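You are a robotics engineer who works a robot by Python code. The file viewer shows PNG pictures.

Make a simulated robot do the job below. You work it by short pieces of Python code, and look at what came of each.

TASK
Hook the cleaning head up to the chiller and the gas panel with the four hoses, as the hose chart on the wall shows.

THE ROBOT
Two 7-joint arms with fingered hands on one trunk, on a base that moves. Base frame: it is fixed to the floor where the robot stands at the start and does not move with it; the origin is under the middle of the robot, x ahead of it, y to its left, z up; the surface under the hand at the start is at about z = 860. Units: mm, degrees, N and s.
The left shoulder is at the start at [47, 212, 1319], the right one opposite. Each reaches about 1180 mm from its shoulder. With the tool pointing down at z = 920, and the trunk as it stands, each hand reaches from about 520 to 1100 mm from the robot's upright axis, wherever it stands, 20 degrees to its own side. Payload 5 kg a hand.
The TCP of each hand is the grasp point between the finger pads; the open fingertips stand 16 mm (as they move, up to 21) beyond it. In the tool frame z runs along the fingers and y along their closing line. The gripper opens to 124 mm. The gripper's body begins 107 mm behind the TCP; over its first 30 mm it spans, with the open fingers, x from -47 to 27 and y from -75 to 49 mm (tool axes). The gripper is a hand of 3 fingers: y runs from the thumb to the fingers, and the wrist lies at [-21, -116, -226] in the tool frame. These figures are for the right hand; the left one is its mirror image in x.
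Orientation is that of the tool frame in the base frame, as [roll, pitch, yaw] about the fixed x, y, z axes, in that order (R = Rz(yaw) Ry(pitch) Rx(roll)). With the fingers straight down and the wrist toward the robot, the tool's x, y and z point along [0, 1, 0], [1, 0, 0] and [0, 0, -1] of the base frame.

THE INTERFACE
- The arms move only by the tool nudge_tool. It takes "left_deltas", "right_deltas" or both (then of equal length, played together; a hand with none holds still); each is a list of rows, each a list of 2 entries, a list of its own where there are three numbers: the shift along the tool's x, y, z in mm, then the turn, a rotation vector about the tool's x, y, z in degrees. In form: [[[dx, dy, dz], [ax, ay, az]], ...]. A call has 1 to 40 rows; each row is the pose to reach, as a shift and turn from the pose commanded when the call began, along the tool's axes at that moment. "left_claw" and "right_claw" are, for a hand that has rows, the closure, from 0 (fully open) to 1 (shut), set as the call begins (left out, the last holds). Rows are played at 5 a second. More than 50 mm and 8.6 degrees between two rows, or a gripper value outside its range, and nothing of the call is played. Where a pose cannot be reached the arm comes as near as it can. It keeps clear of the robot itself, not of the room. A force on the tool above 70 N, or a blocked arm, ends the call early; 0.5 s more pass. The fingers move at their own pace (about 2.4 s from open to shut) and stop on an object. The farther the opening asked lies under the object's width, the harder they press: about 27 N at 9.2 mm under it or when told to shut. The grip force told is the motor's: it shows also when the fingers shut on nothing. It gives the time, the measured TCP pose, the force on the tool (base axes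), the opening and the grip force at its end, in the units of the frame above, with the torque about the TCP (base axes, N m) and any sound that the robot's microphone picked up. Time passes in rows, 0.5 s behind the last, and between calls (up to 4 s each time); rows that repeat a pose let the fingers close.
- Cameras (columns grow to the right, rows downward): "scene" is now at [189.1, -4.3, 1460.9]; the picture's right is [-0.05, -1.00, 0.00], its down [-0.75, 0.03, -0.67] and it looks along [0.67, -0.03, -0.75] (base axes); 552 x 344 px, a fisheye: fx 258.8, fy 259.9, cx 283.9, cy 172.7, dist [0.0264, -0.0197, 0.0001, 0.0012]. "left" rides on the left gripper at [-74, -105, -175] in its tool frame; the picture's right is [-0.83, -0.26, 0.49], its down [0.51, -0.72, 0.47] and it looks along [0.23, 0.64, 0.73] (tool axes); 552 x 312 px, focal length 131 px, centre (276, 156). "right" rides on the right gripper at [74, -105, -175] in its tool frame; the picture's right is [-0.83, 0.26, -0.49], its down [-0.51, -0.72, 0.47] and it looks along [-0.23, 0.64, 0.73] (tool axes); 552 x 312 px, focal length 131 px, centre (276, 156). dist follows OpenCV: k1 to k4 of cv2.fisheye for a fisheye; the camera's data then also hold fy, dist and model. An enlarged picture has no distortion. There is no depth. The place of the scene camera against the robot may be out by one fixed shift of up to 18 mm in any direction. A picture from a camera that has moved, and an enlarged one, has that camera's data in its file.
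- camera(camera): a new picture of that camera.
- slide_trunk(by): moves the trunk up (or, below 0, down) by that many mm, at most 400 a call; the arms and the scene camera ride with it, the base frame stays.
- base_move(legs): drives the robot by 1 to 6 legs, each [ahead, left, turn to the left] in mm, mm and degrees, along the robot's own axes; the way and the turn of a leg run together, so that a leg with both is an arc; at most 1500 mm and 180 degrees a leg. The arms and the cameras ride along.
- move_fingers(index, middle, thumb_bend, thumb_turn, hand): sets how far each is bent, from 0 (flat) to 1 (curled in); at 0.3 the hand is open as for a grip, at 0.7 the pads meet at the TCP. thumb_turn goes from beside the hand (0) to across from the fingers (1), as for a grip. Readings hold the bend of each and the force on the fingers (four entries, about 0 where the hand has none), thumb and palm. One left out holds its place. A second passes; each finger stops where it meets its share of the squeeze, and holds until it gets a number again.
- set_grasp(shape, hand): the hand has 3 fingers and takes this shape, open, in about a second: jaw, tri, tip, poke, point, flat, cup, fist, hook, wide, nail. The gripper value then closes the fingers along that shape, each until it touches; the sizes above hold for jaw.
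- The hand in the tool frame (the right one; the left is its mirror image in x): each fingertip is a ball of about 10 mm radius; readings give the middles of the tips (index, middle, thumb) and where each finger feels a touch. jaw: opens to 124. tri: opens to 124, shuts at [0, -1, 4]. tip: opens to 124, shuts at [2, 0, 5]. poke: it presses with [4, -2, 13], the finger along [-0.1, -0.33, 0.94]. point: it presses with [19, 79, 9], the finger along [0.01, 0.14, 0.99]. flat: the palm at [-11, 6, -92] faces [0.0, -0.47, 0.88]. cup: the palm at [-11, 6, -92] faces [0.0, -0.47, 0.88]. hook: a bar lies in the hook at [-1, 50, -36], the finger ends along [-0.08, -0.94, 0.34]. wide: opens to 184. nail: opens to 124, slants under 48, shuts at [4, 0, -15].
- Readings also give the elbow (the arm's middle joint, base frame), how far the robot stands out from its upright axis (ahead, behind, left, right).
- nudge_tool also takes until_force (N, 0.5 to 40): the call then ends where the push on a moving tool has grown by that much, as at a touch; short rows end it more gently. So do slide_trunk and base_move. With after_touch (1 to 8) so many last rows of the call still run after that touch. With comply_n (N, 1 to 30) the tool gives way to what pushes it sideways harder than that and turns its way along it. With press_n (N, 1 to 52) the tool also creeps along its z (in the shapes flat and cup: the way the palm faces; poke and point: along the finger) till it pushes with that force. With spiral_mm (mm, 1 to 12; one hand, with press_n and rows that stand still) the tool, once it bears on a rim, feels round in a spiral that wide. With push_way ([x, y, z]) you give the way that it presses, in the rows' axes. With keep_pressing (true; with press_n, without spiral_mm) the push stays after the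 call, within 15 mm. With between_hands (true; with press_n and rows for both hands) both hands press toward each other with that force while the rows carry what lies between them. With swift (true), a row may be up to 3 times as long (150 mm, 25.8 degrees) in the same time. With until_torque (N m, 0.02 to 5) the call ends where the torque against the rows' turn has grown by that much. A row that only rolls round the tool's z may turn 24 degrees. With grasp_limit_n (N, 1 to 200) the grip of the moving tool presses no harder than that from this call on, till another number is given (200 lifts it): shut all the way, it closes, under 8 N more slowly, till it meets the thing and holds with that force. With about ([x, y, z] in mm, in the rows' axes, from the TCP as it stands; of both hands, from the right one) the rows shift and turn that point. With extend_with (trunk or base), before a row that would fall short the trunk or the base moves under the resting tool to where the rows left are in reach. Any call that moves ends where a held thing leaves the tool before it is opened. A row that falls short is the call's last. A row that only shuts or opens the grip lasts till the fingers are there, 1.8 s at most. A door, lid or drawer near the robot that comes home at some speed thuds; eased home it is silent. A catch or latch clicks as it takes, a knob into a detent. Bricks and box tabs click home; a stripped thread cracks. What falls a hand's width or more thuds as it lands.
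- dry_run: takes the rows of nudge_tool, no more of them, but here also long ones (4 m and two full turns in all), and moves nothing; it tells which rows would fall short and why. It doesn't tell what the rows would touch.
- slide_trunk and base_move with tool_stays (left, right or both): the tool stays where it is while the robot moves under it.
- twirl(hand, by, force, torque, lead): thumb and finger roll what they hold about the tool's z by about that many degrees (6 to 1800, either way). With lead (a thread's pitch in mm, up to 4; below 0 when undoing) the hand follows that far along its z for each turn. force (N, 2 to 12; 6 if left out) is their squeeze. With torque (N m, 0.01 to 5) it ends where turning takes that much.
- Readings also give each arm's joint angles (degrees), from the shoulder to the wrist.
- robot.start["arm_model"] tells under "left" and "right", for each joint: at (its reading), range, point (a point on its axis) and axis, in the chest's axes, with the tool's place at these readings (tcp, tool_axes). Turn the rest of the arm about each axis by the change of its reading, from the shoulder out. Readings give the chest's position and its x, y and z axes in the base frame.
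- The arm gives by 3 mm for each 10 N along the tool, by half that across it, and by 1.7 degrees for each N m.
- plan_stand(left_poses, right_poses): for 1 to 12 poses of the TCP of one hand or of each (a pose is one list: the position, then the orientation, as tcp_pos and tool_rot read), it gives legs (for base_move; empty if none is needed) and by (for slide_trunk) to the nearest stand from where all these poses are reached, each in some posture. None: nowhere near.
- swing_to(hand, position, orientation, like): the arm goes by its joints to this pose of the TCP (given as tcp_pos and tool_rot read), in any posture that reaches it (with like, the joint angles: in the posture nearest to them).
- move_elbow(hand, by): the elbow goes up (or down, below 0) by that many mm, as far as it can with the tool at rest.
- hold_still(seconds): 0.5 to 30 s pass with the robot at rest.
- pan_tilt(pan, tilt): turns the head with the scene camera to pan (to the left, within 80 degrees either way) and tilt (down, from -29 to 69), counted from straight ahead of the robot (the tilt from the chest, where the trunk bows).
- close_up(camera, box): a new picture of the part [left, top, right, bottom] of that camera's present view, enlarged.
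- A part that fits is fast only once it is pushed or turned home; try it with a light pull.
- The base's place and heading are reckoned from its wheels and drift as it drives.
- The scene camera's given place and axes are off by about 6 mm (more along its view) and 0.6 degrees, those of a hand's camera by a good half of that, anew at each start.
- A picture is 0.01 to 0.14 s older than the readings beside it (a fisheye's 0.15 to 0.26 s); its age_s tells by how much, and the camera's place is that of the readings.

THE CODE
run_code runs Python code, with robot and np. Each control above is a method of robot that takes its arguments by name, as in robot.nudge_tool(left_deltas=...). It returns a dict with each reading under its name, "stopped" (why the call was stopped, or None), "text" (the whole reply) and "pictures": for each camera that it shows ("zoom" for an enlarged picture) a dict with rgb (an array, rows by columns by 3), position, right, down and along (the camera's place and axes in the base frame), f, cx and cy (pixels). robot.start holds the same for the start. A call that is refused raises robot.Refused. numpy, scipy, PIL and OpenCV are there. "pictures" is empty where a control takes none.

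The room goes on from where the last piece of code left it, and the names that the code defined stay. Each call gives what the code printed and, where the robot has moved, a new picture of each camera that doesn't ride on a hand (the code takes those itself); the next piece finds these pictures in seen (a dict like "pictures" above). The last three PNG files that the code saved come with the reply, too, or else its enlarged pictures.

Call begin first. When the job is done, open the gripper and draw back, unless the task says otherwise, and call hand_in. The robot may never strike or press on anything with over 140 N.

Request:
begin()

```text
The code runs in /workdir/runs/start0.
clock: 0.0
left_tcp_pos: [705.4, 321.3, 1179.9]
left_tool_rot: [-180.0, 0.0, 89.9]
left_contact_force: [0.3, 0.4, -0.7]
left_wrist_torque: [-0.01, 0.02, 0.0]
left_width: 123.7
left_gripper_force: 0.0
left_shape: jaw
left_bend: [0.3, 0.3, 0.3, 0.97]
left_finger forces: [0.0, 0.0, 0.1, 0.0, 0.1, 0.0]
left_fingertips: [[-8.7, 70.7, 4.5], [16.2, 71.7, 4.7], [0.3, -72.4, 2.2]]
left_joint angles: [68.8, 49.1, -24.3, 113.5, 50.8, -99.5, 33.8]
left_elbow: [316.8, 561.7, 1136.6]
right_tcp_pos: [667.4, -277.9, 1198.5]
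right_tool_rot: [-180.0, 0.0, 90.0]
right_contact_force: [0.3, -0.6, 0.1]
right_wrist_torque: [0.0, 0.0, 0.03]
right_width: 123.5
right_gripper_force: 0.0
right_shape: jaw
right_bend: [0.3, 0.3, 0.3, 0.97]
right_finger forces: [0.1, 0.0, 0.0, 0.0, 0.1, 0.0]
right_fingertips: [[8.2, 70.6, 3.7], [-15.2, 72.4, 5.3], [-0.3, -72.0, 2.1]]
right_joint angles: [65.1, 35.7, -13.3, 120.0, 41.3, -115.0, 30.0]
right_elbow: [356.4, -482.1, 1071.1]
trunk travel left (down, up): [-505.0, 59.0]
robot x, y, heading: [-0.6, 4.8, 0.1]
stands out: [801.0, 260.0, 661.0, 576.0]
chest position: [27.1, 0.5, 1324.2]
chest axes: [[0.9468, 0.0, -0.3217], [0.0, 1.0, 0.0], [0.3217, 0.0, 0.9468]]
head pan, tilt: [-2.6, 48.2]
at 0 s; pictures: scene
```

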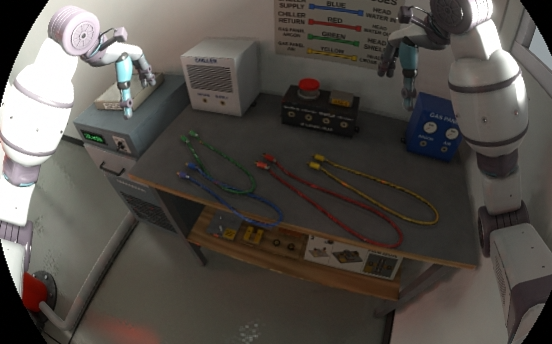

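```python
import json
from PIL import Image
def save(p,name):
    Image.fromarray(p['rgb']).save(name)
print({k:v for k,v in robot.start.items() if k not in('pictures','text')})
p=robot.start['pictures']['scene']
print({k:v for k,v in p.items() if k!='rgb'})
r=robot.close_up(camera='scene',box=[260,0,420,100]); save(r['pictures']['zoom'],'a.png')
print({k:v for k,v in r['pictures']['zoom'].items() if k!='rgb'}, r['pictures']['zoom']['rgb'].shape)
r=robot.close_up(camera='scene',box=[160,30,380,160]); save(r['pictures']['zoom'],'b.png')
r=robot.close_up(camera='scene',box=[160,110,470,270]); save(r['pictures']['zoom'],'c.png')
```

```text
{'stopped': None, 'clock': 0.0, 'left_tcp_pos': [705.4, 321.3, 1179.9], 'left_tool_rot': [-180.0, 0.0, 89.9], 'left_contact_force': [0.3, 0.4, -0.7], 'left_wrist_torque': [-0.01, 0.02, 0.0], 'left_width': 123.7, 'left_gripper_force': 0.0, 'left_shape': 'jaw', 'left_bend': [0.3, 0.3, 0.3, 0.97], 'left_finger forces': [0.0, 0.0, 0.1, 0.0, 0.1, 0.0], 'left_fingertips': [[-8.7, 70.7, 4.5], [16.2, 71.7, 4.7], [0.3, -72.4, 2.2]], 'left_joint angles': [68.8, 49.1, -24.3, 113.5, 50.8, -99.5, 33.8], 'left_elbow': [316.8, 561.7, 1136.6], 'right_tcp_pos': [667.4, -277.9, 1198.5], 'right_tool_rot': [-180.0, 0.0, 90.0], 'right_contact_force': [0.3, -0.6, 0.1], 'right_wrist_torque': [0.0, 0.0, 0.03], 'right_width': 123.5, 'right_gripper_force': 0.0, 'right_shape': 'jaw', 'right_bend': [0.3, 0.3, 0.3, 0.97], 'right_finger forces': [0.1, 0.0, 0.0, 0.0, 0.1, 0.0], 'right_fingertips': [[8.2, 70.6, 3.7], [-15.2, 72.4, 5.3], [-0.3, -72.0, 2.1]], 'right_joint angles': [65.1, 35.7, -13.3, 120.0, 41.3, -115.0, 30.0], 'right_elbow': [356.4, -482.1, 1071.1], 'trunk travel left (down, up)': [-505.0, 59.0], 'robot x, y, heading': [-0.6, 4.8, 0.1], 'stands out': [801.0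, 260.0, 661.0, 576.0], 'chest position': [27.1, 0.5, 1324.2], 'chest axes': [[0.9468, 0.0, -0.3217], [0.0, 1.0, 0.0], [0.3217, 0.0, 0.9468]], 'head pan, tilt': [-2.6, 48.2], 'arm_model': {'left': {'at': [68.8, 49.11, -24.33, 113.47, 50.77, -99.47, 33.82], 'range': [[-66.0, 170.0], [-23.0, 147.0], [-147.0, 147.0], [2.0, 144.0], [-164.0, 164.0], [-115.0, 115.0], [-172.0, 172.0]], 'point': [[20.0, 127.9, 0.0], [20.0, 211.7, 0.0], [107.6, 320.2, -34.0], [334.2, 563.7, -86.8], [409.2, 507.3, 24.8], [506.9, 342.6, 256.1], [552.4, 342.6, 225.1]], 'axis': [[0.0, -1.0, 0.0], [0.3616, 0.0, 0.9323], [-0.6103, -0.756, 0.2367], [0.4933, -0.5964, -0.6332], [-0.3255, 0.5485, -0.7702], [-0.3129, -0.8312, -0.4596], [-0.8265, -0.0001, 0.5629]], 'slides': [False, False, False, False, False, False, False], 'tcp': [689.0, 321.2, 79.8], 'tool_axes': [[-0.0005, 1.0, -0.0005], [0.947, 0.0006, 0.3213], [0.3213, -0.0003, -0.947]]}, 'right': {'at': [65.1, 35.69, -13.27, 119.98, 41.25, -115.01, 30.0], 'range': [[-66.0, 170.0], [-23.0, 147.0], [-147.0, 147.0], [2.0, 144.0], [-164.0, 164.0], [-115.0, 115.0], [-172.0, 172.0]], 'point': [[20.0, -128.0, 0.0], [20.0, -211.7, 0.0], [125.7, -295.5, -49.1], [391.5, -484.1, -133.9], [436.9, -434.9, -4.4], [464.6, -298.9, 261.9], [510.0, -298.9, 230.9]], 'axis': [[0.0, -1.0, 0.0], [-0.421, 0.0, -0.9071], [0.7367, -0.5834, -0.3419], [-0.4184, -0.7905, 0.4473], [0.092, 0.4531, 0.8867], [0.2813, -0.8661, 0.4133], [0.8267, 0.0, -0.5626]], 'slides': [False, False, False, False, False, False, False], 'tcp': [646.8, -277.5, 85.6], 'tool_axes': [[0.0001, 1.0, 0.0], [0.9469, -0.0001, 0.3217], [0.3217, 0.0, -0.9469]]}}}
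{'position': array([ 189.1,   -4.3, 1460.9]), 'right': array([-0.0456, -0.999 ,  0.    ]), 'down': array([-0.7453,  0.034 , -0.6659]), 'along': array([ 0.6652, -0.0303, -0.746 ]), 'f': 258.8, 'cx': 283.9, 'cy': 172.7, 'fy': 259.9, 'dist': array([ 0.0264, -0.0197,  0.0001,  0.0012]), 'model': 'fisheye', 'age_s': 0.228}
{'position': array([ 189.1,   -4.3, 1460.9]), 'right': array([-0.0456, -0.999 ,  0.    ]), 'down': array([-0.7453,  0.034 , -0.6659]), 'along': array([ 0.6652, -0.0303, -0.746 ]), 'f': 689.8, 'cx': 74.4, 'cy': 676.5, 'age_s': 0.228} (552, 552, 3)
at 0 s; pictures: a.png, b.png, c.png
```

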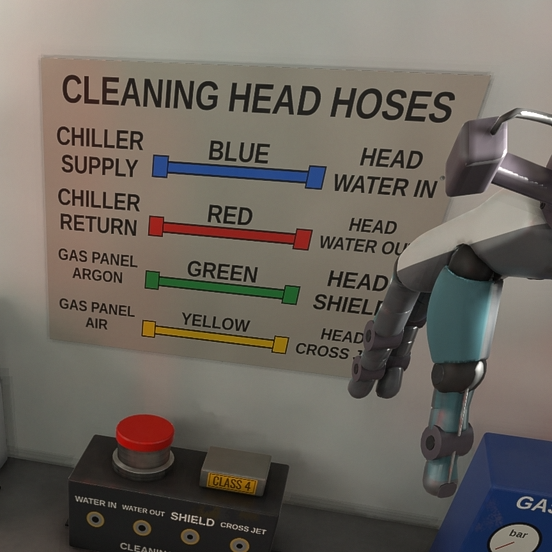

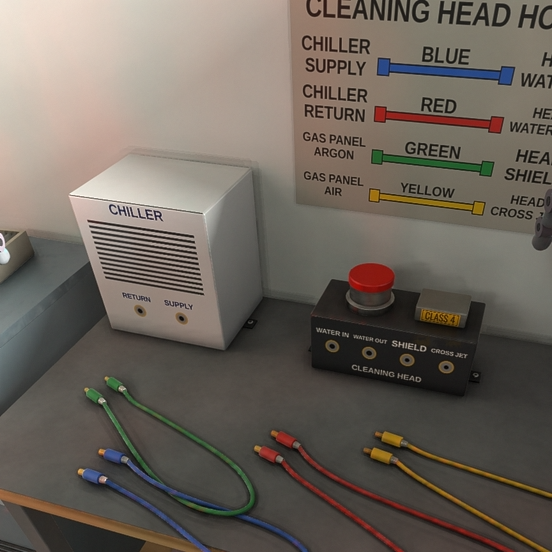

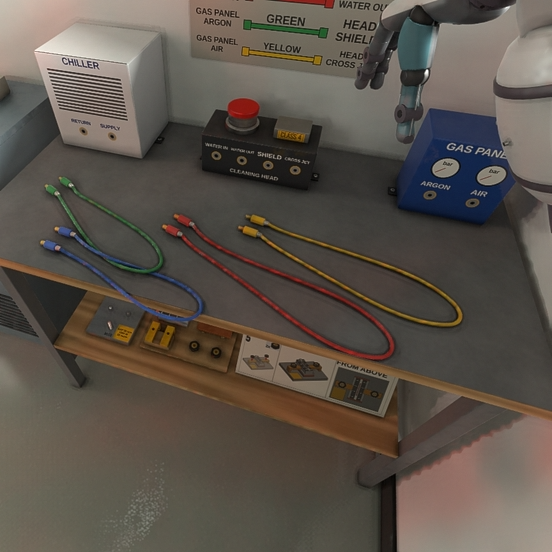

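```python
def zoom(cam,box,name=None):
    r=robot.close_up(camera=cam,box=box); p=r['pictures']['zoom']
    if name: save(p,name)
    return p
z1=zoom('scene',[170,120,230,185],'a.png')
z2=zoom('scene',[275,70,365,160],'b.png')
z3=zoom('scene',[400,95,470,165],'c.png')
for z in (z1,z2,z3): print({k:v for k,v in z.items() if k!='rgb'},z['rgb'].shape)
```

```text
{'position': array([ 189.1,   -4.3, 1460.9]), 'right': array([-0.0456, -0.999 ,  0.    ]), 'down': array([-0.7453,  0.034 , -0.6659]), 'along': array([ 0.6652, -0.0303, -0.746 ]), 'f': 2047.8, 'cx': 978.3, 'cy': 448.1, 'age_s': 0.228} (552, 552, 3)
{'position': array([ 189.1,   -4.3, 1460.9]), 'right': array([-0.0456, -0.999 ,  0.    ]), 'down': array([-0.7453,  0.034 , -0.6659]), 'along': array([ 0.6652, -0.0303, -0.746 ]), 'f': 1451.7, 'cx': 55.0, 'cy': 623.2, 'age_s': 0.228} (552, 552, 3)
{'position': array([ 189.1,   -4.3, 1460.9]), 'right': array([-0.0456, -0.999 ,  0.    ]), 'down': array([-0.7453,  0.034 , -0.6659]), 'along': array([ 0.6652, -0.0303, -0.746 ]), 'f': 1315.9, 'cx': -630.6, 'cy': 542.7, 'age_s': 0.228} (552, 552, 3)
at 0 s; pictures: a.png, b.png, c.png
```

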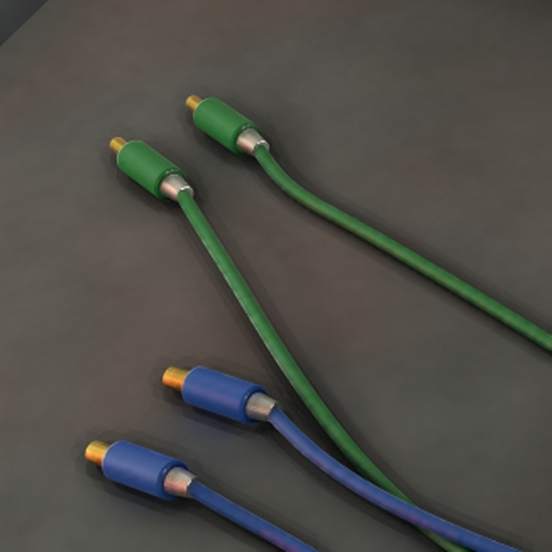

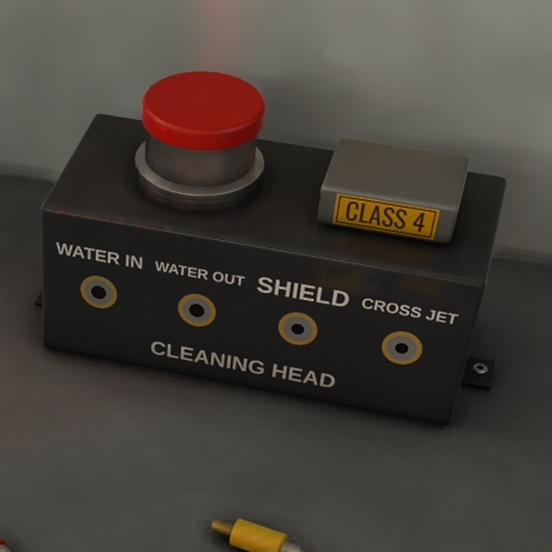

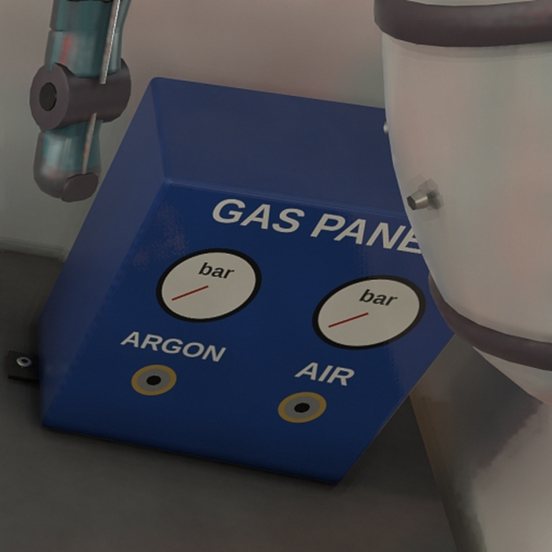

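```python
import cv2
from scipy.spatial.transform import Rotation as Rot
np.set_printoptions(precision=1,suppress=True,linewidth=150)
def ray(p,u,v):
    if p.get('model')=='fisheye':
        K=np.array([[p['f'],0,p['cx']],[0,p['fy'],p['cy']],[0,0,1]])
        q=cv2.fisheye.undistortPoints(np.array([[[u,v]]],float),K,np.array(p['dist'],float))[0,0]
        x,y=q
    else:
        x=(u-p['cx'])/p['f']; y=(v-p['cy'])/p.get('fy',p['f'])
    d=np.array(p['along'])+x*np.array(p['right'])+y*np.array(p['down'])
    return np.array(p['position'],float),d/np.linalg.norm(d)
def onz(p,u,v,z):
    o,d=ray(p,u,v); return o+d*(z-o[2])/d[2]
def proj(p,X):
    X=np.array(X,float)-p['position']
    c=np.array([X@p['right'],X@p['down'],X@p['along']])
    if p.get('model')=='fisheye':
        K=np.array([[p['f'],0,p['cx']],[0,p['fy'],p['cy']],[0,0,1]])
        return cv2.fisheye.distortPoints(np.array([[c[:2]/c[2]]]),K,np.array(p['dist'],float))[0,0]
    return np.array([p['cx']+p['f']*c[0]/c[2],p['cy']+p.get('fy',p['f'])*c[1]/c[2]])
def tri(rays):
    A=np.zeros((3,3));b=np.zeros(3)
    for o,d in rays:
        M=np.eye(3)-np.outer(d,d);A+=M;b+=M@o
    X=np.linalg.solve(A,b)
    return X,[round(float(np.linalg.norm(np.cross(X-o,d))),1) for o,d in rays]
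print('head base',onz(z2,45,347,860),onz(z2,450,425,860))
print('gas base',onz(z3,42,427,860),onz(z3,337,486,860))
for n,pts in dict(g1=[(115,143),(190,195)],g2=[(190,100),(263,150)],b1=[(167,376),(275,410)],b2=[(90,451),(194,487)]).items():
    a,b=[onz(z1,*q,869) for q in pts]; print(n,a,b,np.linalg.norm(a-b))
S=robot.start['pictures']['scene']
for n,q in dict(chL=(191,108),chR=(241,116),tabFL=(124,176),tabFR=(478,267),tabBL=(175,93),red1=(263,155),red2=(256,163),y1=(314,156),y2=(309,163),yloop=(438,215),rloop=(400,243),bloop=(283,218),gloop=(255,188)).items(): print(n,onz(S,*q,860))
l=robot.camera(camera='left')['pictures']['left']; r=robot.camera(camera='right')['pictures']['right']
save(l,'a.png');save(r,'b.png')
print({k:v for k,v in l.items() if k!='rgb'})
```

```text
head base [972.4 -33.3 860. ] [ 881.2 -285.7  860. ]
gas base [ 807.5 -479.7  860. ] [ 745.2 -646.3  860. ]
g1 [917.1 348.7 869. ] [880.1 307.9 869. ] 55.06146955936852
g2 [946.2 321.7 869. ] [909.2 281.8 869. ] 54.43271669171521
b1 [770.3 294.1 869. ] [749.6 247.6 869. ] 50.93949043383559
b2 [731.1 315.1 869. ] [710.7 271.1 869. ] 48.537913629390836
chL [1117.3  356.6  860. ]
chR [1033.6  128.1  860. ]
tabFL [735.  531.4 860. ]
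tabFR [ 341.5 -564.8  860. ]
tabBL [1265.5  476.5  860. ]
red1 [806.6  37.2 860. ]
red2 [770.8  59.5 860. ]
y1 [ 794.3 -131.9  860. ]
y2 [ 763.  -111.6  860. ]
yloop [ 531.9 -489.2  860. ]
rloop [ 457.9 -329.9  860. ]
bloop [561.  -18.8 860. ]
gloop [668.2  59.8 860. ]
{'position': array([ 601. ,  246.2, 1353.9]), 'right': array([-0.3, -0.8, -0.5]), 'down': array([-0.7,  0.5, -0.5]), 'along': array([ 0.6,  0.2, -0.7]), 'f': 131.4, 'cx': 276.0, 'cy': 156.0, 'age_s': 0.034}
at 0 s; pictures: a.png, b.png
```

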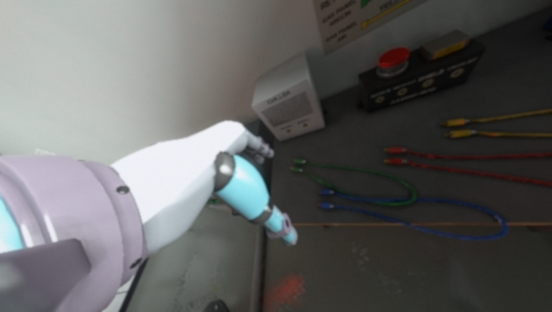

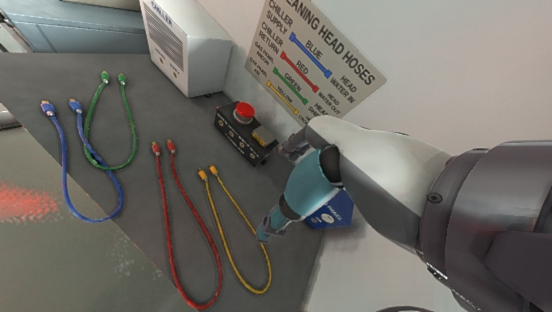

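```python
zc=zoom('scene',[190,160,290,235],'c.png')
ims=[]
for pan,tilt in [(-70,30),(70,30),(-60,65),(60,65)]:
    r=robot.pan_tilt(pan=pan,tilt=tilt)
    p=robot.camera(camera='scene')['pictures']['scene']; ims.append(p)
big=np.vstack([np.hstack([ims[1]['rgb'],ims[0]['rgb']]),np.hstack([ims[3]['rgb'],ims[2]['rgb']])])
Image.fromarray(big).save('a.png')
r=robot.pan_tilt(pan=0,tilt=48)
print(r['text'])
```

```text
clock: 11.0
left_tcp_pos: [705.4, 321.3, 1179.9]
left_tool_rot: [-180.0, 0.0, 89.9]
left_contact_force: [-0.3, 0.0, -0.3]
left_wrist_torque: [-0.01, 0.02, 0.0]
left_width: 123.7
left_gripper_force: 0.0
left_shape: jaw
left_bend: [0.3, 0.3, 0.3, 0.97]
left_finger forces: [0.0, 0.1, 0.0, 0.0, 0.0, 0.1]
left_fingertips: [[-8.7, 70.7, 4.5], [16.2, 71.7, 4.7], [0.3, -72.4, 2.2]]
left_joint angles: [68.8, 49.1, -24.3, 113.5, 50.8, -99.5, 33.8]
left_elbow: [316.8, 561.7, 1136.6]
right_tcp_pos: [667.4, -277.9, 1198.5]
right_tool_rot: [-180.0, 0.0, 90.0]
right_contact_force: [0.3, 0.4, 0.6]
right_wrist_torque: [-0.01, -0.01, 0.01]
right_width: 123.8
right_gripper_force: 0.0
right_shape: jaw
right_bend: [0.3, 0.3, 0.3, 0.97]
right_finger forces: [0.0, 0.0, 0.1, 0.1, 0.0, 0.0]
right_fingertips: [[8.2, 70.6, 3.7], [-15.2, 72.4, 5.3], [-0.3, -72.0, 2.1]]
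right_joint angles: [65.1, 35.7, -13.3, 120.0, 41.3, -115.0, 30.0]
right_elbow: [356.4, -482.1, 1071.1]
trunk travel left (down, up): [-505.0, 59.0]
robot x, y, heading: [-0.6, 4.8, 0.1]
stands out: [801.0, 260.0, 661.0, 576.0]
chest position: [27.0, 0.5, 1324.2]
chest axes: [[0.9468, 0.0, -0.3217], [0.0, 1.0, 0.0], [0.3217, 0.0, 0.9468]]
head pan, tilt: [0.1, 48.1]
at 11 s; pictures: scene, c.png, a.png
```

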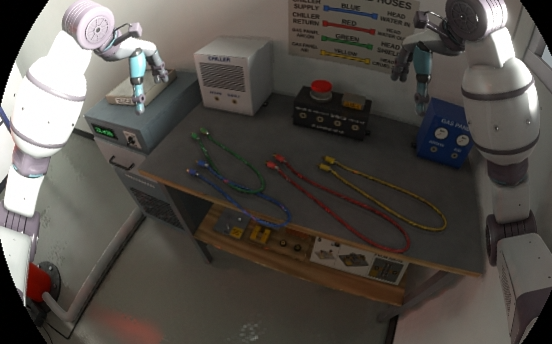

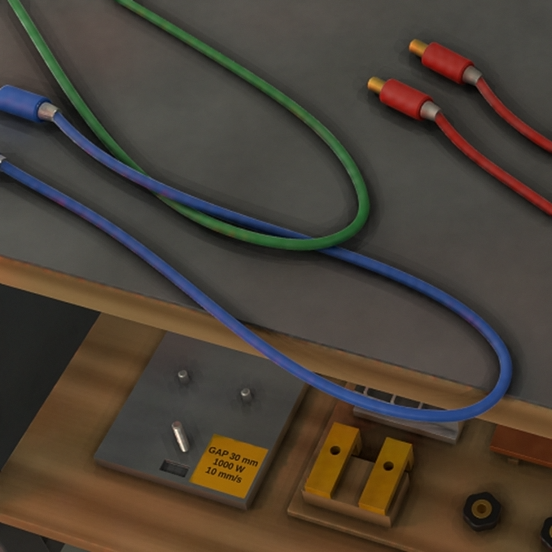

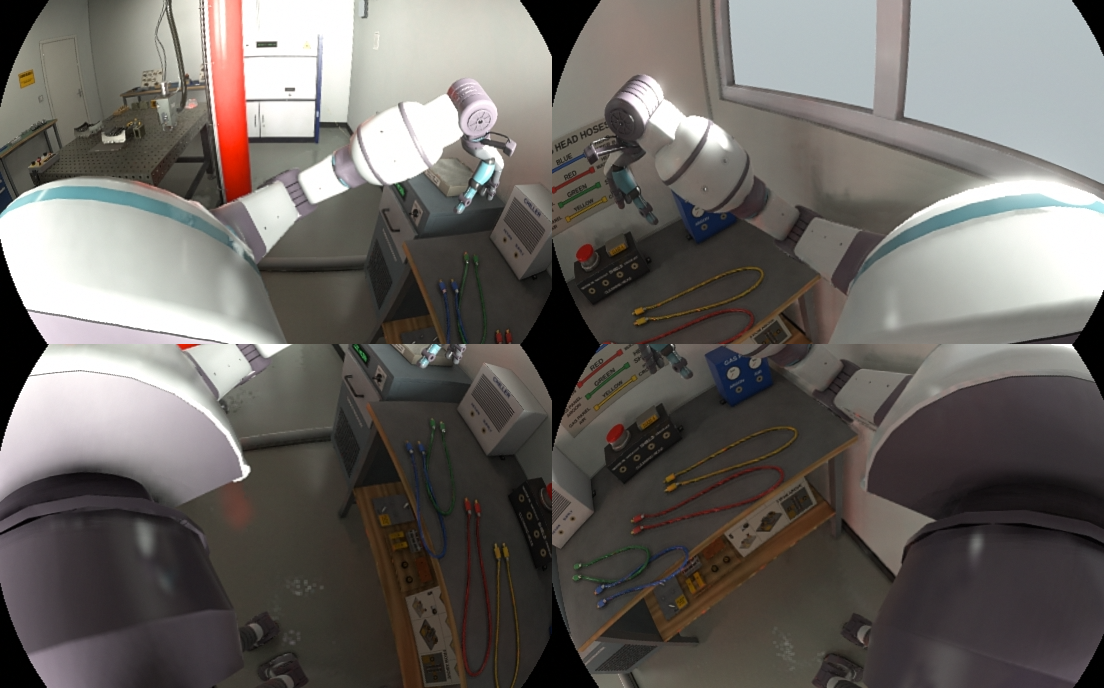

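```python
TH=np.radians(-19.9)
N=np.array([np.cos(TH),np.sin(TH),0]); L=np.array([-np.sin(TH),np.cos(TH),0]); Z=np.array([0,0,1.])
def T(X): X=np.array(X,float); return np.array([X@N,X@L,X[2]])
def B(x): return x[0]*N+x[1]*L+x[2]*Z
for q in [(288,174),(341,233)]: print('wall floor',T(onz(ims[2],*q,0)))
print('table corner',T(onz(ims[2],858-552,437-344,860)))
for q in [(250,438-344),(330,432-344),(250,450-344),(330,443-344)]: print('duct',T(onz(ims[3],*q,0)))
for q in [(255,630-344),(280,670-344)]: print('feet',onz(ims[3],*q,50))
for q in [(42,305),(72,330),(140,215)]: print('pillar, duct',T(onz(S,*q,0)))
print('table FL',T(onz(ims[3],367,402-344,860)), T(onz(ims[3],470,403-344,860)))
for q in [(45,347),(450,425)]: print('head',T(onz(z2,*q,860)))
for q in [(42,427),(337,486)]: print('gas',T(onz(z3,*q,860)))
def onu(p,u,v,U):
    o,d=ray(p,u,v); return o+d*(U-o@N)/(d@N)
for q in [(98,292),(197,310),(297,329),(402,348),(42,211),(487,282)]: print('head port',T(onu(z2,*q,925)))
for q in [(154,380),(302,408),(164,181)]: print('gas port',T(onu(z3,*q,922)))
```

```text
wall floor [ 632.1 -457.7    0. ]
wall floor [ 157.4 -450.     0. ]
table corner [ 505.5 -404.4  860. ]
duct [  85.4 1436.9    0. ]
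duct [ 689.8 1395.6    0. ]
duct [  73.3 1320.5    0. ]
duct [ 658.4 1286.9   -0. ]
feet [  0.6 136.8  50. ]
feet [   8.1 -110.1   50. ]
pillar, duct [-300.6 1728.2    0. ]
pillar, duct [-266.  1345.8    0. ]
pillar, duct [ 719.8 1327.1    0. ]
table FL [514.4 750.5 860. ] [1050.3  762.1  860. ]
head [925.7 299.7 860. ]
head [925.9  31.3 860. ]
gas [ 922.5 -176.2  860. ]
gas [ 920.6 -354.1  860. ]
head port [925.  263.8 912. ]
head port [925.  199.1 912.2]
head port [925.  135.5 911.7]
head port [925.   70.7 911.9]
head port [925.  300.8 963.8]
head port [925.   31.8 967.9]
gas port [ 922.  -223.2  913.8]
gas port [ 922.  -308.2  913.3]
gas port [ 922.  -173.1 1047.3]
at 11 s; pictures: none, as the robot has not moved
```

```python
def brief(r,hands=('left','right')):
    print('t',r['clock'],'stopped',r['stopped'],'base',r['robot x, y, heading'],'out',r['stands out'],'chest',r['chest position'])
    for h in hands:
        print(' ',h,'T',T(r[h+'_tcp_pos']),'rot',r[h+'_tool_rot'],'F(T)',T(r[h+'_contact_force']),'tq',r[h+'_wrist_torque'],'w',r[h+'_width'],'gf',r[h+'_gripper_force'],'elbow',T(r[h+'_elbow']))
        print('     q',r[h+'_joint angles'],'ff',r[h+'_finger forces'],'tips',r[h+'_fingertips'],r[h+'_bend'])
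    global last
    last=r
# move along the table's left direction by 250 mm, then turn
d=250*L-30*N
r=robot.base_move(legs=[[float(d[0]),float(d[1]),0]])
brief(r)
r=robot.base_move(legs=[[0,0,-20]])
brief(r)
```

```text
t 13.9 stopped None base [56.8, 242.4, -0.2] out [801.0, 260.0, 660.0, 577.0] chest [85.9, 239.8, 1324.7]
  left T [ 531.4  783.8 1180. ] rot [-180.0, 0.0, 89.7] F(T) [-1.   0.1  0.7] tq [0.03, 0.01, 0.01] w 123.7 gf 0.1 elbow [  79.9  883.6 1134.2]
     q [68.8, 49.1, -24.3, 113.5, 50.8, -99.5, 33.8] ff [0.0, 0.1, 0.1, 0.1, 0.1, 0.0] tips [[-8.7, 70.7, 4.5], [16.2, 71.7, 4.7], [0.3, -72.4, 2.2]] [0.3, 0.3, 0.3, 0.97]
  right T [ 695.5  206.8 1197.7] rot [-180.0, -0.1, 89.7] F(T) [ 0.5 -1.   0.8] tq [0.01, 0.0, 0.0] w 123.8 gf 0.1 elbow [ 470.9  -90.  1071.2]
     q [65.1, 35.7, -13.3, 120.0, 41.2, -115.0, 30.0] ff [0.0, 0.0, 0.0, 0.0, 0.1, 0.1] tips [[8.2, 70.6, 3.7], [-15.2, 72.4, 5.3], [-0.3, -72.0, 2.1]] [0.3, 0.3, 0.3, 0.97]
t 15.9 stopped None base [57.0, 241.5, -20.1] out [802.0, 260.0, 661.0, 577.0] chest [84.4, 230.0, 1325.2]
  left T [ 683.4  559.8 1180.1] rot [180.0, 0.0, 69.6] F(T) [ 0.2 -0.6 -0.6] tq [-0.01, -0.03, -0.02] w 123.7 gf 0.0 elbow [ 294.9  809.4 1137.5]
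     q [68.8, 49.1, -24.3, 113.5, 50.8, -99.5, 33.8] ff [0.0, 0.1, 0.1, 0.0, 0.0, 0.0] tips [[-8.7, 70.7, 4.5], [16.2, 71.7, 4.7], [0.3, -72.4, 2.2]] [0.3, 0.3, 0.3, 0.97]
  right T [ 638.5  -38.9 1198.5] rot [179.9, 0.0, 69.6] F(T) [ 0.1 -0.4  0.1] tq [0.02, 0.02, 0.0] w 123.8 gf 0.0 elbow [ 324.8 -243.9 1072.3]
     q [65.1, 35.7, -13.3, 120.0, 41.3, -115.0, 30.0] ff [0.0, 0.0, 0.0, 0.0, 0.0, 0.0] tips [[8.2, 70.6, 3.7], [-15.2, 72.4, 5.3], [-0.3, -72.0, 2.1]] [0.3, 0.3, 0.3, 0.97]
at 16 s; pictures: scene
```

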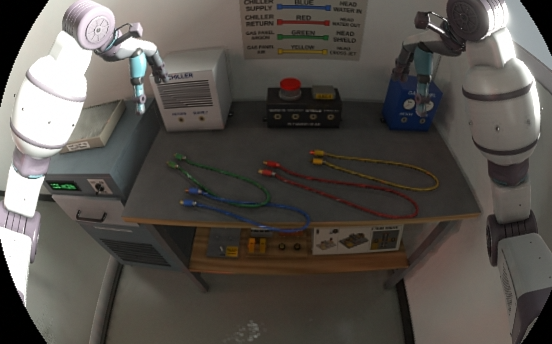

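```python
AM=robot.start['arm_model']
def Rrpy(rpy): return Rot.from_euler('xyz',rpy,degrees=True).as_matrix()
def rpyR(R): return Rot.from_matrix(R).as_euler('xyz',degrees=True)
def fk(h,q,chest=None):
    m=AM[h]; R=np.eye(3); t=np.zeros(3); pts=[]
    for i in range(7):
        a=np.array(m['axis'][i]);a/=np.linalg.norm(a);p=np.array(m['point'][i])
        pts.append(R@p+t)
        Ri=Rot.from_rotvec(a*np.radians(q[i]-m['at'][i])).as_matrix()
        t=R@(p-Ri@p)+t; R=R@Ri
    X=R@np.array(m['tcp'])+t; Rt=R@np.array(m['tool_axes']).T
    if chest is None: chest=(np.array(last['chest position']),np.array(last['chest axes']).T)
    c,C=chest
    return C@X+c,C@Rt,np.array([C@p+c for p in pts])
for h in('left','right'):
    X,R,pts=fk(h,last[h+'_joint angles']); print(X,last[h+'_tcp_pos'],rpyR(R),pts[3],last[h+'_elbow'])
    print((pts-X)@R)
zs=[]
for sh in ['tip','tri','nail']:
    r=robot.set_grasp(shape=sh,hand='right'); print(sh,r['right_fingertips'],r['right_bend'],r['right_width'])
    r=robot.nudge_tool(right_deltas=[[[0,0,0],[0,0,0]]]*8,right_claw=0.85); print(sh,r['right_fingertips'],r['right_bend'],r['right_width'])
    zs.append(np.vstack([zoom('scene',[380,20,470,120])['rgb'],robot.camera(camera='right')['pictures']['right']['rgb']]))
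Image.fromarray(np.hstack(zs)).save('a.png')
```

```text
[ 831.7  293.9 1179.4] [833.1, 293.8, 1180.1] [-180.    -0.    69.5] [ 551.9  657.3 1135.7] [552.8, 660.7, 1137.5]
[[-193.3 -658.9 -139.1]
 [-109.5 -658.9 -139.1]
 [  -1.  -586.9  -78.8]
 [ 242.6 -389.3   43.9]
 [ 186.2 -282.4  -37.7]
 [  21.4 -115.8 -225.5]
 [  21.4  -82.7 -181.5]]
[ 586.9 -253.3 1197.9] [587.1, -253.9, 1198.5] [-180.    -0.    69.6] [ 222.  -338.  1072.2] [222.4, -339.9, 1072.3]
[[ 149.8 -620.7 -120.6]
 [  66.1 -620.8 -120.6]
 [ -17.8 -536.6  -40.1]
 [-206.7 -312.4  125.7]
 [-157.5 -227.7   17.7]
 [ -21.4 -115.8 -225.6]
 [ -21.4  -82.8 -181.6]]
tip [[-0.2, 66.7, 4.1], [-12.7, -4.0, -51.1], [-0.3, -72.0, 2.1]] [0.32, 0.9, 0.3, 0.97] 119.1
tip [[1.7, 18.9, 4.6], [-12.9, -3.4, -55.7], [0.5, -20.0, 4.5]] [0.63, 0.93, 0.64, 1.0] 17.0
tri [[10.3, 69.6, 3.8], [-11.9, 66.5, 5.3], [0.2, -71.1, 3.2]] [0.3, 0.33, 0.34, 0.97] 116.1
tri [[12.5, 19.1, 4.1], [-12.4, 19.4, 5.3], [0.0, -19.2, 4.3]] [0.64, 0.64, 0.64, 1.0] 17.7
nail [[2.3, 69.7, 3.4], [-13.1, -4.7, -56.4], [0.1, -72.1, 1.9]] [0.32, 0.92, 0.34, 0.98] 108.8
nail [[4.8, 20.1, -14.6], [-12.9, -5.3, -57.0], [3.1, -20.5, -16.3]] [0.72, 0.93, 0.5, 1.0] 18.7
at 30 s; pictures: scene, a.png
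```

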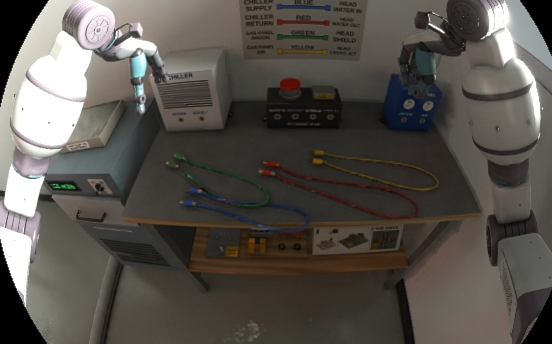

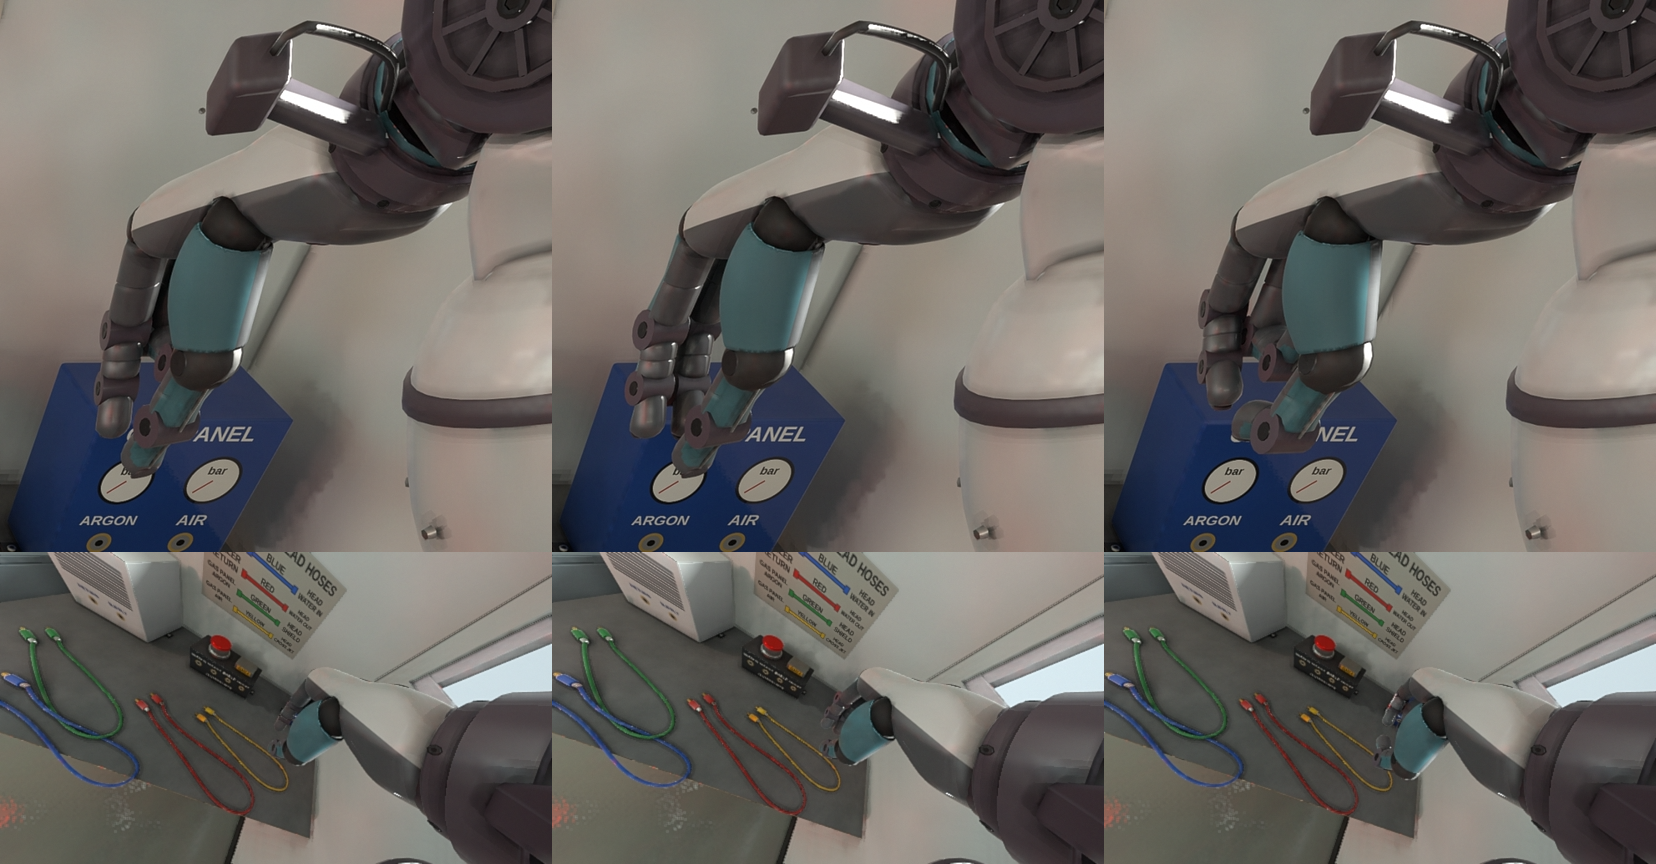

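```python
def projN(p,X):
    X=X-p['position']
    c=np.stack([X@p['right'],X@p['down'],X@p['along']],-1)
    zz=np.where(c[...,2]>1e-3,c[...,2],np.nan)
    return p['cx']+p['f']*c[...,0]/zz, p['cy']+p.get('fy',p['f'])*c[...,1]/zz
def topmap(ps,u0=450,u1=1000,v0=-450,v1=780,s=1.2,z=866,name='a.png',grid=100,gain=1.5):
    us=u1-np.arange(int((u1-u0)*s))/s; vs=v1-np.arange(int((v1-v0)*s))/s
    U,V=np.meshgrid(us,vs,indexing='ij')
    X=U[...,None]*N+V[...,None]*L+z*Z
    out=np.zeros(U.shape+(3,),np.uint8)
    for p in ps:
        a,b=projN(p,X); a=np.nan_to_num(a,nan=-10);b=np.nan_to_num(b,nan=-10)
        H,W=p['rgb'].shape[:2]
        m=(a>1)&(a<W-2)&(b>1)&(b<H-2)
        im=cv2.remap(np.ascontiguousarray(p['rgb']),a.astype(np.float32),b.astype(np.float32),cv2.INTER_CUBIC)
        out[m]=im[m]
    out=np.clip(out*gain,0,255).astype(np.uint8)
    ov=out.copy()
    for u in range(int(np.ceil(u0/grid)*grid),int(u1),grid):
        y=int(round((u1-u)*s)); cv2.line(ov,(0,y),(out.shape[1],y),(255,255,255),1); cv2.putText(out,str(u),(2,y-2),0,0.45,(255,255,0),1); cv2.putText(ov,str(u),(2,y-2),0,0.45,(255,255,0),1)
    for v in range(int(np.ceil(v0/grid)*grid),int(v1),grid):
        x=int(round((v1-v)*s)); cv2.line(ov,(x,0),(x,out.shape[0]),(255,255,255),1); cv2.putText(out,str(v),(x+2,12),0,0.45,(255,255,0),1); cv2.putText(ov,str(v),(x+2,12),0,0.45,(255,255,0),1)
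    out=cv2.addWeighted(out,0.8,ov,0.2,0)
    if name: Image.fromarray(out).save(name)
    return out
def tablemap(name='a.png',**k):
    S=robot.camera(camera='scene')['pictures']['scene']
    ps=[]
    for uc in (850,610):
        for vc in (-300,-60,180,420,660):
            c=np.array([proj(S,B([uc+a,vc+b,866])) for a in(-150,150) for b in(-140,140)])
            lo=np.maximum(c.min(0),0);hi=np.minimum(c.max(0),[551,343])
            if (hi-lo).min()<15: continue
            ps.append(zoom('scene',[int(lo[0]),int(lo[1]),int(hi[0]),int(hi[1])]))
    topmap(ps,name=name,**k); return ps
r=robot.set_grasp(shape='tip',hand='right')
ps=tablemap()
print(r['clock'])
```

```text
31.0
at 31 s; pictures: scene, a.png
```

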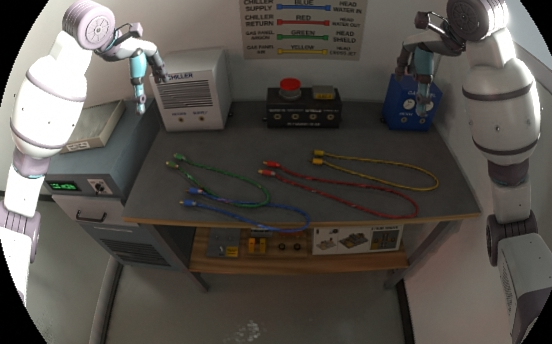

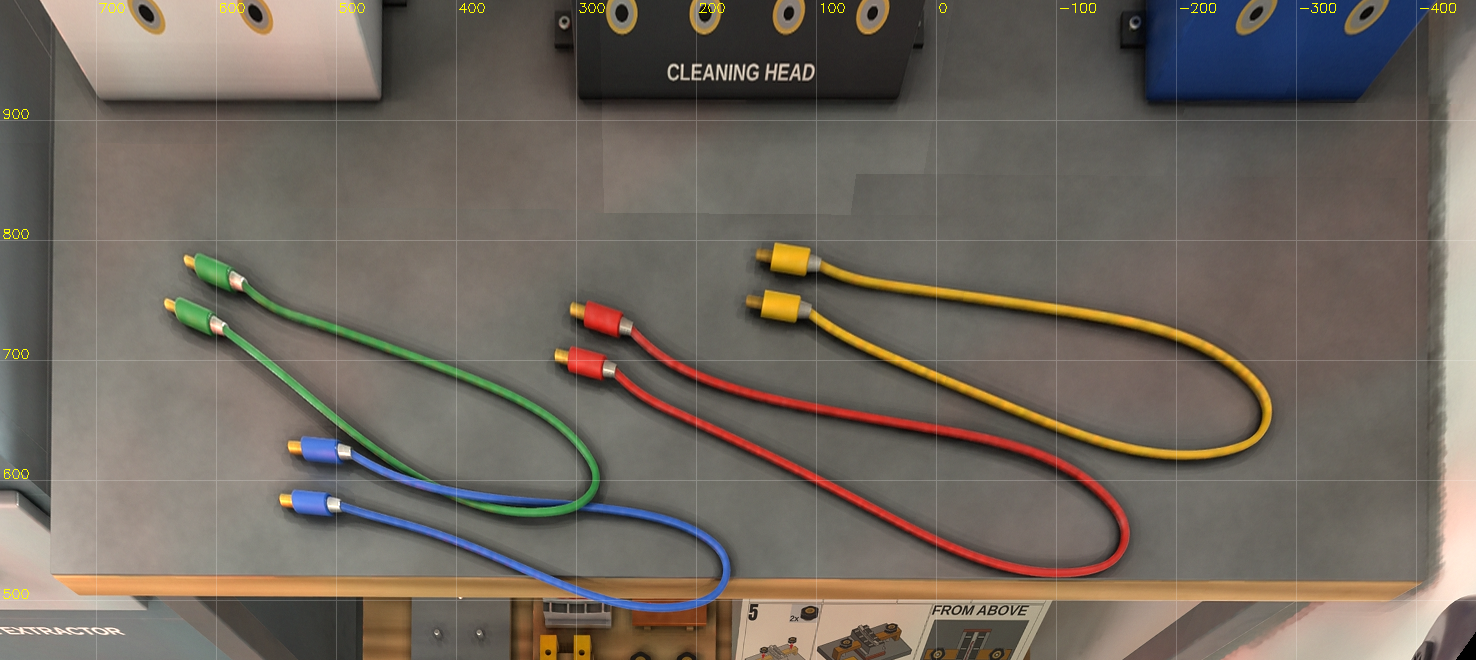

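```python
def gripR(psi,tilt=38,roll=0):
    d=np.cos(np.radians(psi))*N+np.sin(np.radians(psi))*L
    t=np.radians(tilt)
    z=np.sin(t)*d-np.cos(t)*Z; y=np.cross(d,Z); x=np.cross(y,z)
    R=np.stack([x,y,z],1)
    return Rot.from_rotvec(d*np.radians(roll)).as_matrix()@R
def pose(h): return np.array(last[h+'_tcp_pos'],float),Rrpy(last[h+'_tool_rot'])
def mkrows(h,wps,step=30,astep=6,hold=0):
    X0,R0=pose(h); Xa,Ra=X0,R0; rows=[]
    for Xb,Rb in wps:
        Xb=np.array(Xb,float)
        if Rb is None: Rb=Ra
        rv=Rot.from_matrix(Ra.T@Rb).as_rotvec()
        n=max(1,int(np.ceil(max(np.linalg.norm(Xb-Xa)/step,np.degrees(np.linalg.norm(rv))/astep))))
        for i in range(1,n+1):
            X=Xa+(Xb-Xa)*i/n; R=Ra@Rot.from_rotvec(rv*i/n).as_matrix()
            rows.append([(R0.T@(X-X0)).tolist(),Rot.from_matrix(R0.T@R).as_rotvec(degrees=True).tolist()])
        Xa,Ra=Xb,Rb
    return rows+[rows[-1]]*hold
def go(h,wps,step=30,astep=6,hold=0,claw=None,quiet=False,**k):
    global last
    rows=mkrows(h,[(B(x),R) for x,R in wps],step,astep,hold)
    a={h+'_deltas':rows}
    if claw is not None: a[h+'_claw']=claw
    r=robot.nudge_tool(**a,**k); last=r
    if not quiet: brief(r,(h,))
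    elif r['stopped']: print('STOPPED',r['stopped'])
    return r
def dry(h,wps,step=100,astep=15):
    rows=mkrows(h,[(B(x),R) for x,R in wps],step,astep)
    r=robot.dry_run(**{h+'_deltas':rows}); print(r['text']); return r
def cam(c):
    return robot.camera(camera=c)['pictures'][c]
def zoomat(c,X,half,name=None,p=None):
    p=p or cam(c); q=proj(p,B(X)); H,W=p['rgb'].shape[:2]
    x0=int(np.clip(q[0]-half,0,W-2*half)); y0=int(np.clip(q[1]-half,0,H-2*half))
    return zoom(c,[x0,y0,x0+2*half,y0+2*half],name)
last=robot.hold_still(seconds=0.5)
dry('right',[([720,60,1060],gripR(60)),([800,100,1000],gripR(0))])
```

```text
every row is in reach
right fingertips at the last pose, as now bent (base frame): [[763.0, -246.0, 998.0], [744.0, -158.0, 1038.0], [811.0, -111.0, 999.0]]
at 32 s; pictures: scene
```

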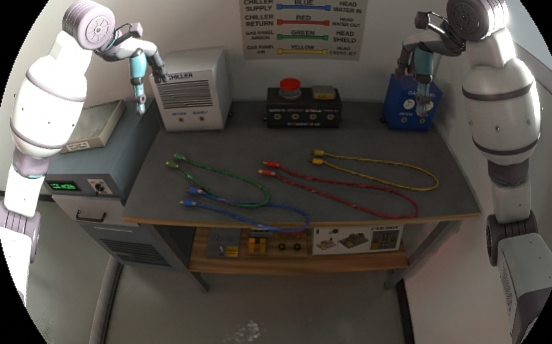

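```python
r=go('right',[([720,60,1060],gripR(85))],claw=0.72)
r=go('right',[([785,100,960],gripR(85))])
p=cam('right');save(p,'a.png')
zA=zoomat('right',[765,125,869],30,'b.png',p)
zs=zoomat('scene',[785,70,990],50,'c.png')
```

```text
t 33.8 stopped None base [57.1, 241.6, -20.1] out [805.0, 260.0, 661.0, 533.0] chest [85.3, 229.8, 1324.2]
  right T [ 717.2   60.3 1062.7] rot [-179.9, -37.9, 65.1] F(T) [0.5 0.8 0.5] tq [0.0, 0.01, 0.0] w 39.5 gf 0.0 elbow [ 248.  -199.9  969.8]
     q [47.7, 29.9, -9.9, 109.6, 50.6, -79.1, 43.3] ff [0.0, 0.0, 0.1, 0.1, 0.0, 0.0] tips [[0.8, 27.5, 4.8], [-13.1, -3.4, -56.7], [0.0, -31.0, 3.6]] [0.57, 0.93, 0.57, 1.0]
t 35.3 stopped None base [57.1, 241.6, -20.1] out [872.0, 260.0, 661.0, 480.0] chest [85.4, 229.0, 1324.8]
  right T [784.6  98.9 956.9] rot [-179.9, -37.8, 65.2] F(T) [-0.2 -0.1  0.5] tq [0.03, 0.03, 0.01] w 35.7 gf 0.1 elbow [ 263.6 -150.5  949. ]
     q [48.1, 23.7, -15.4, 95.4, 45.5, -67.8, 36.3] ff [0.0, 0.1, 0.0, 0.0, 0.0, 0.0] tips [[1.5, 26.9, 5.1], [-13.1, -3.4, -56.7], [0.2, -28.9, 3.3]] [0.58, 0.93, 0.59, 1.0]
at 35 s; pictures: scene, a.png, b.png, c.png
```

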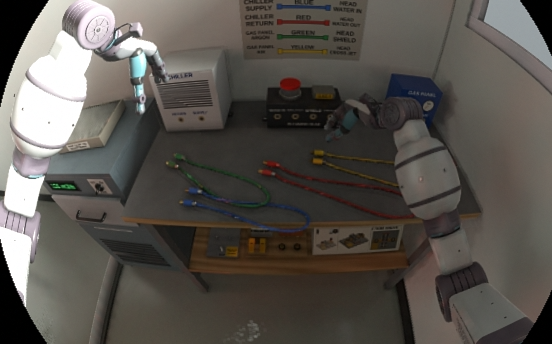

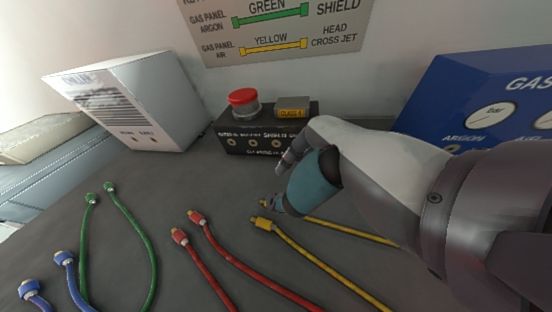

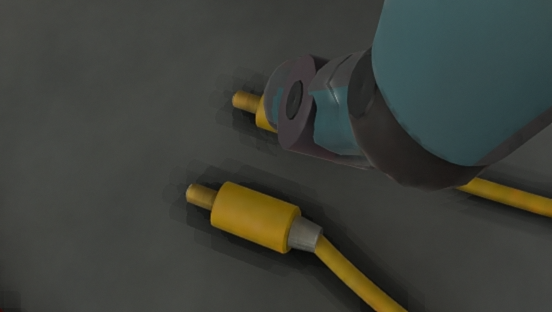

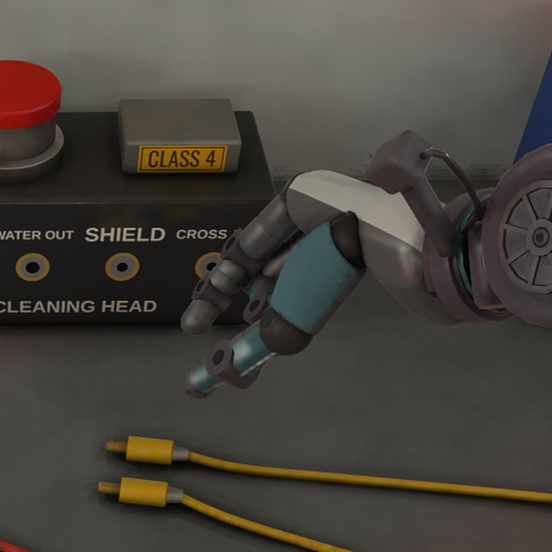

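```python
r=robot.move_elbow(hand='right',by=120); brief(r,('right',))
views=[]
for x,psi in [([780,100,960],80),([800,60,960],40),([800,30,960],0),([850,-20,930],0),([860,150,930],0),([800,230,1000],0)]:
    r=go('right',[(x,gripR(psi))],hold=2)
    p=cam('right')
    zz=zoomat('right',[925,165,912],45,None,p)
    views.append((pose('right'),p,zz))
Image.fromarray(np.vstack([np.hstack([v[2]['rgb'] for v in views[i:i+2]]) for i in(0,2,4)])).save('a.png')
```

```text
t 36.9 stopped None base [57.0, 241.6, -20.1] out [872.0, 260.0, 661.0, 615.0] chest [84.8, 231.6, 1324.9]
  right T [784.3  98.5 956.6] rot [-180.0, -38.0, 65.1] F(T) [-0.2  0.2  0.1] tq [-0.03, 0.02, 0.0] w 35.7 gf 0.1 elbow [ 279.7 -275.1 1062.6]
     q [60.8, 42.7, -44.6, 95.3, 56.4, -49.0, 53.6] ff [0.0, 0.0, 0.1, 0.1, 0.0, 0.0] tips [[1.5, 26.9, 5.1], [-13.1, -3.4, -56.7], [0.2, -28.9, 3.3]] [0.58, 0.93, 0.59, 1.0]
t 37.7 stopped None base [57.1, 241.5, -20.1] out [867.0, 260.0, 661.0, 614.0] chest [85.3, 231.2, 1324.8]
  right T [781.7 100.9 960.1] rot [-179.9, -38.1, 59.8] F(T) [ 0.9 -0.5  0.2] tq [0.02, 0.0, 0.01] w 35.7 gf 0.1 elbow [ 273.4 -271.4 1055.5]
     q [59.2, 42.5, -43.4, 98.6, 48.6, -51.2, 62.9] ff [0.0, 0.1, 0.1, 0.0, 0.0, 0.0] tips [[1.5, 26.9, 5.1], [-13.1, -3.4, -56.7], [0.2, -28.9, 3.3]] [0.58, 0.93, 0.59, 1.0]
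t 39.7 stopped None base [57.0, 241.6, -20.1] out [867.0, 260.0, 661.0, 553.0] chest [84.8, 229.1, 1325.7]
  right T [799.4  60.2 962.8] rot [-179.8, -38.2, 20.3] F(T) [-0.6 -0.1  0.5] tq [0.05, 0.0, -0.02] w 35.7 gf 0.1 elbow [ 275.9 -214.5 1000. ]
     q [53.8, 33.6, -37.9, 104.6, 9.9, -76.4, 102.4] ff [0.0, 0.0, 0.1, 0.0, 0.1, 0.0] tips [[1.5, 26.9, 5.1], [-13.1, -3.4, -56.7], [0.2, -28.9, 3.3]] [0.58, 0.93, 0.59, 1.0]
t 41.8 stopped None base [57.0, 241.6, -20.1] out [848.0, 260.0, 661.0, 449.0] chest [84.6, 229.0, 1325.8]
  right T [801.1  30.5 960.4] rot [179.9, -38.0, -20.2] F(T) [-0.4 -0.1 -0.6] tq [0.02, -0.01, 0.02] w 35.7 gf 0.1 elbow [ 319.8 -116.2  978.9]
     q [57.0, 20.4, -38.9, 96.3, -13.3, -106.5, 125.9] ff [0.1, 0.0, 0.0, 0.0, 0.0, 0.0] tips [[1.5, 26.9, 5.1], [-13.1, -3.4, -56.7], [0.2, -28.9, 3.3]] [0.58, 0.93, 0.59, 1.0]
t 42.9 stopped None base [57.0, 241.6, -20.1] out [899.0, 260.0, 661.0, 463.0] chest [84.6, 229.6, 1326.2]
  right T [851.3 -20.2 928.6] rot [179.7, -38.3, -19.6] F(T) [0.4 0.  0.2] tq [-0.03, -0.03, 0.02] w 35.7 gf 0.0 elbow [ 325.1 -127.9  986.5]
     q [58.2, 21.8, -37.3, 87.1, -11.4, -96.6, 125.7] ff [0.0, 0.0, 0.1, 0.0, 0.1, 0.0] tips [[1.5, 26.9, 5.1], [-13.1, -3.4, -56.7], [0.2, -28.9, 3.3]] [0.58, 0.93, 0.59, 1.0]
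t 44.8 stopped None base [57.0, 241.5, -20.1] out [908.0, 260.0, 660.0, 338.0] chest [84.3, 228.7, 1326.1]
  right T [861.2 150.4 928.2] rot [179.9, -37.7, -19.7] F(T) [0.  0.  0.5] tq [0.02, -0.01, 0.01] w 35.7 gf 0.1 elbow [371.5  -6.8 998.2]
     q [63.0, 7.1, -43.4, 77.9, -17.9, -102.2, 130.3] ff [0.1, 0.0, 0.1, 0.1, 0.0, 0.0] tips [[1.5, 26.9, 5.1], [-13.1, -3.4, -56.7], [0.2, -28.9, 3.3]] [0.58, 0.93, 0.59, 1.0]
t 46.4 stopped None base [57.0, 241.5, -20.1] out [844.0, 260.0, 661.0, 295.0] chest [85.0, 228.6, 1325.7]
  right T [ 797.6  230.1 1002.3] rot [179.9, -38.0, -19.8] F(T) [ 0.7 -0.3  0. ] tq [0.02, 0.02, 0.0] w 35.7 gf 0.0 elbow [371.6  42.1 992.7]
     q [63.0, 1.6, -44.5, 87.5, -22.9, -115.3, 127.2] ff [0.1, 0.1, 0.0, 0.0, 0.1, 0.0] tips [[1.5, 26.9, 5.1], [-13.1, -3.4, -56.7], [0.2, -28.9, 3.3]] [0.58, 0.93, 0.59, 1.0]
at 46 s; pictures: scene, a.png
```

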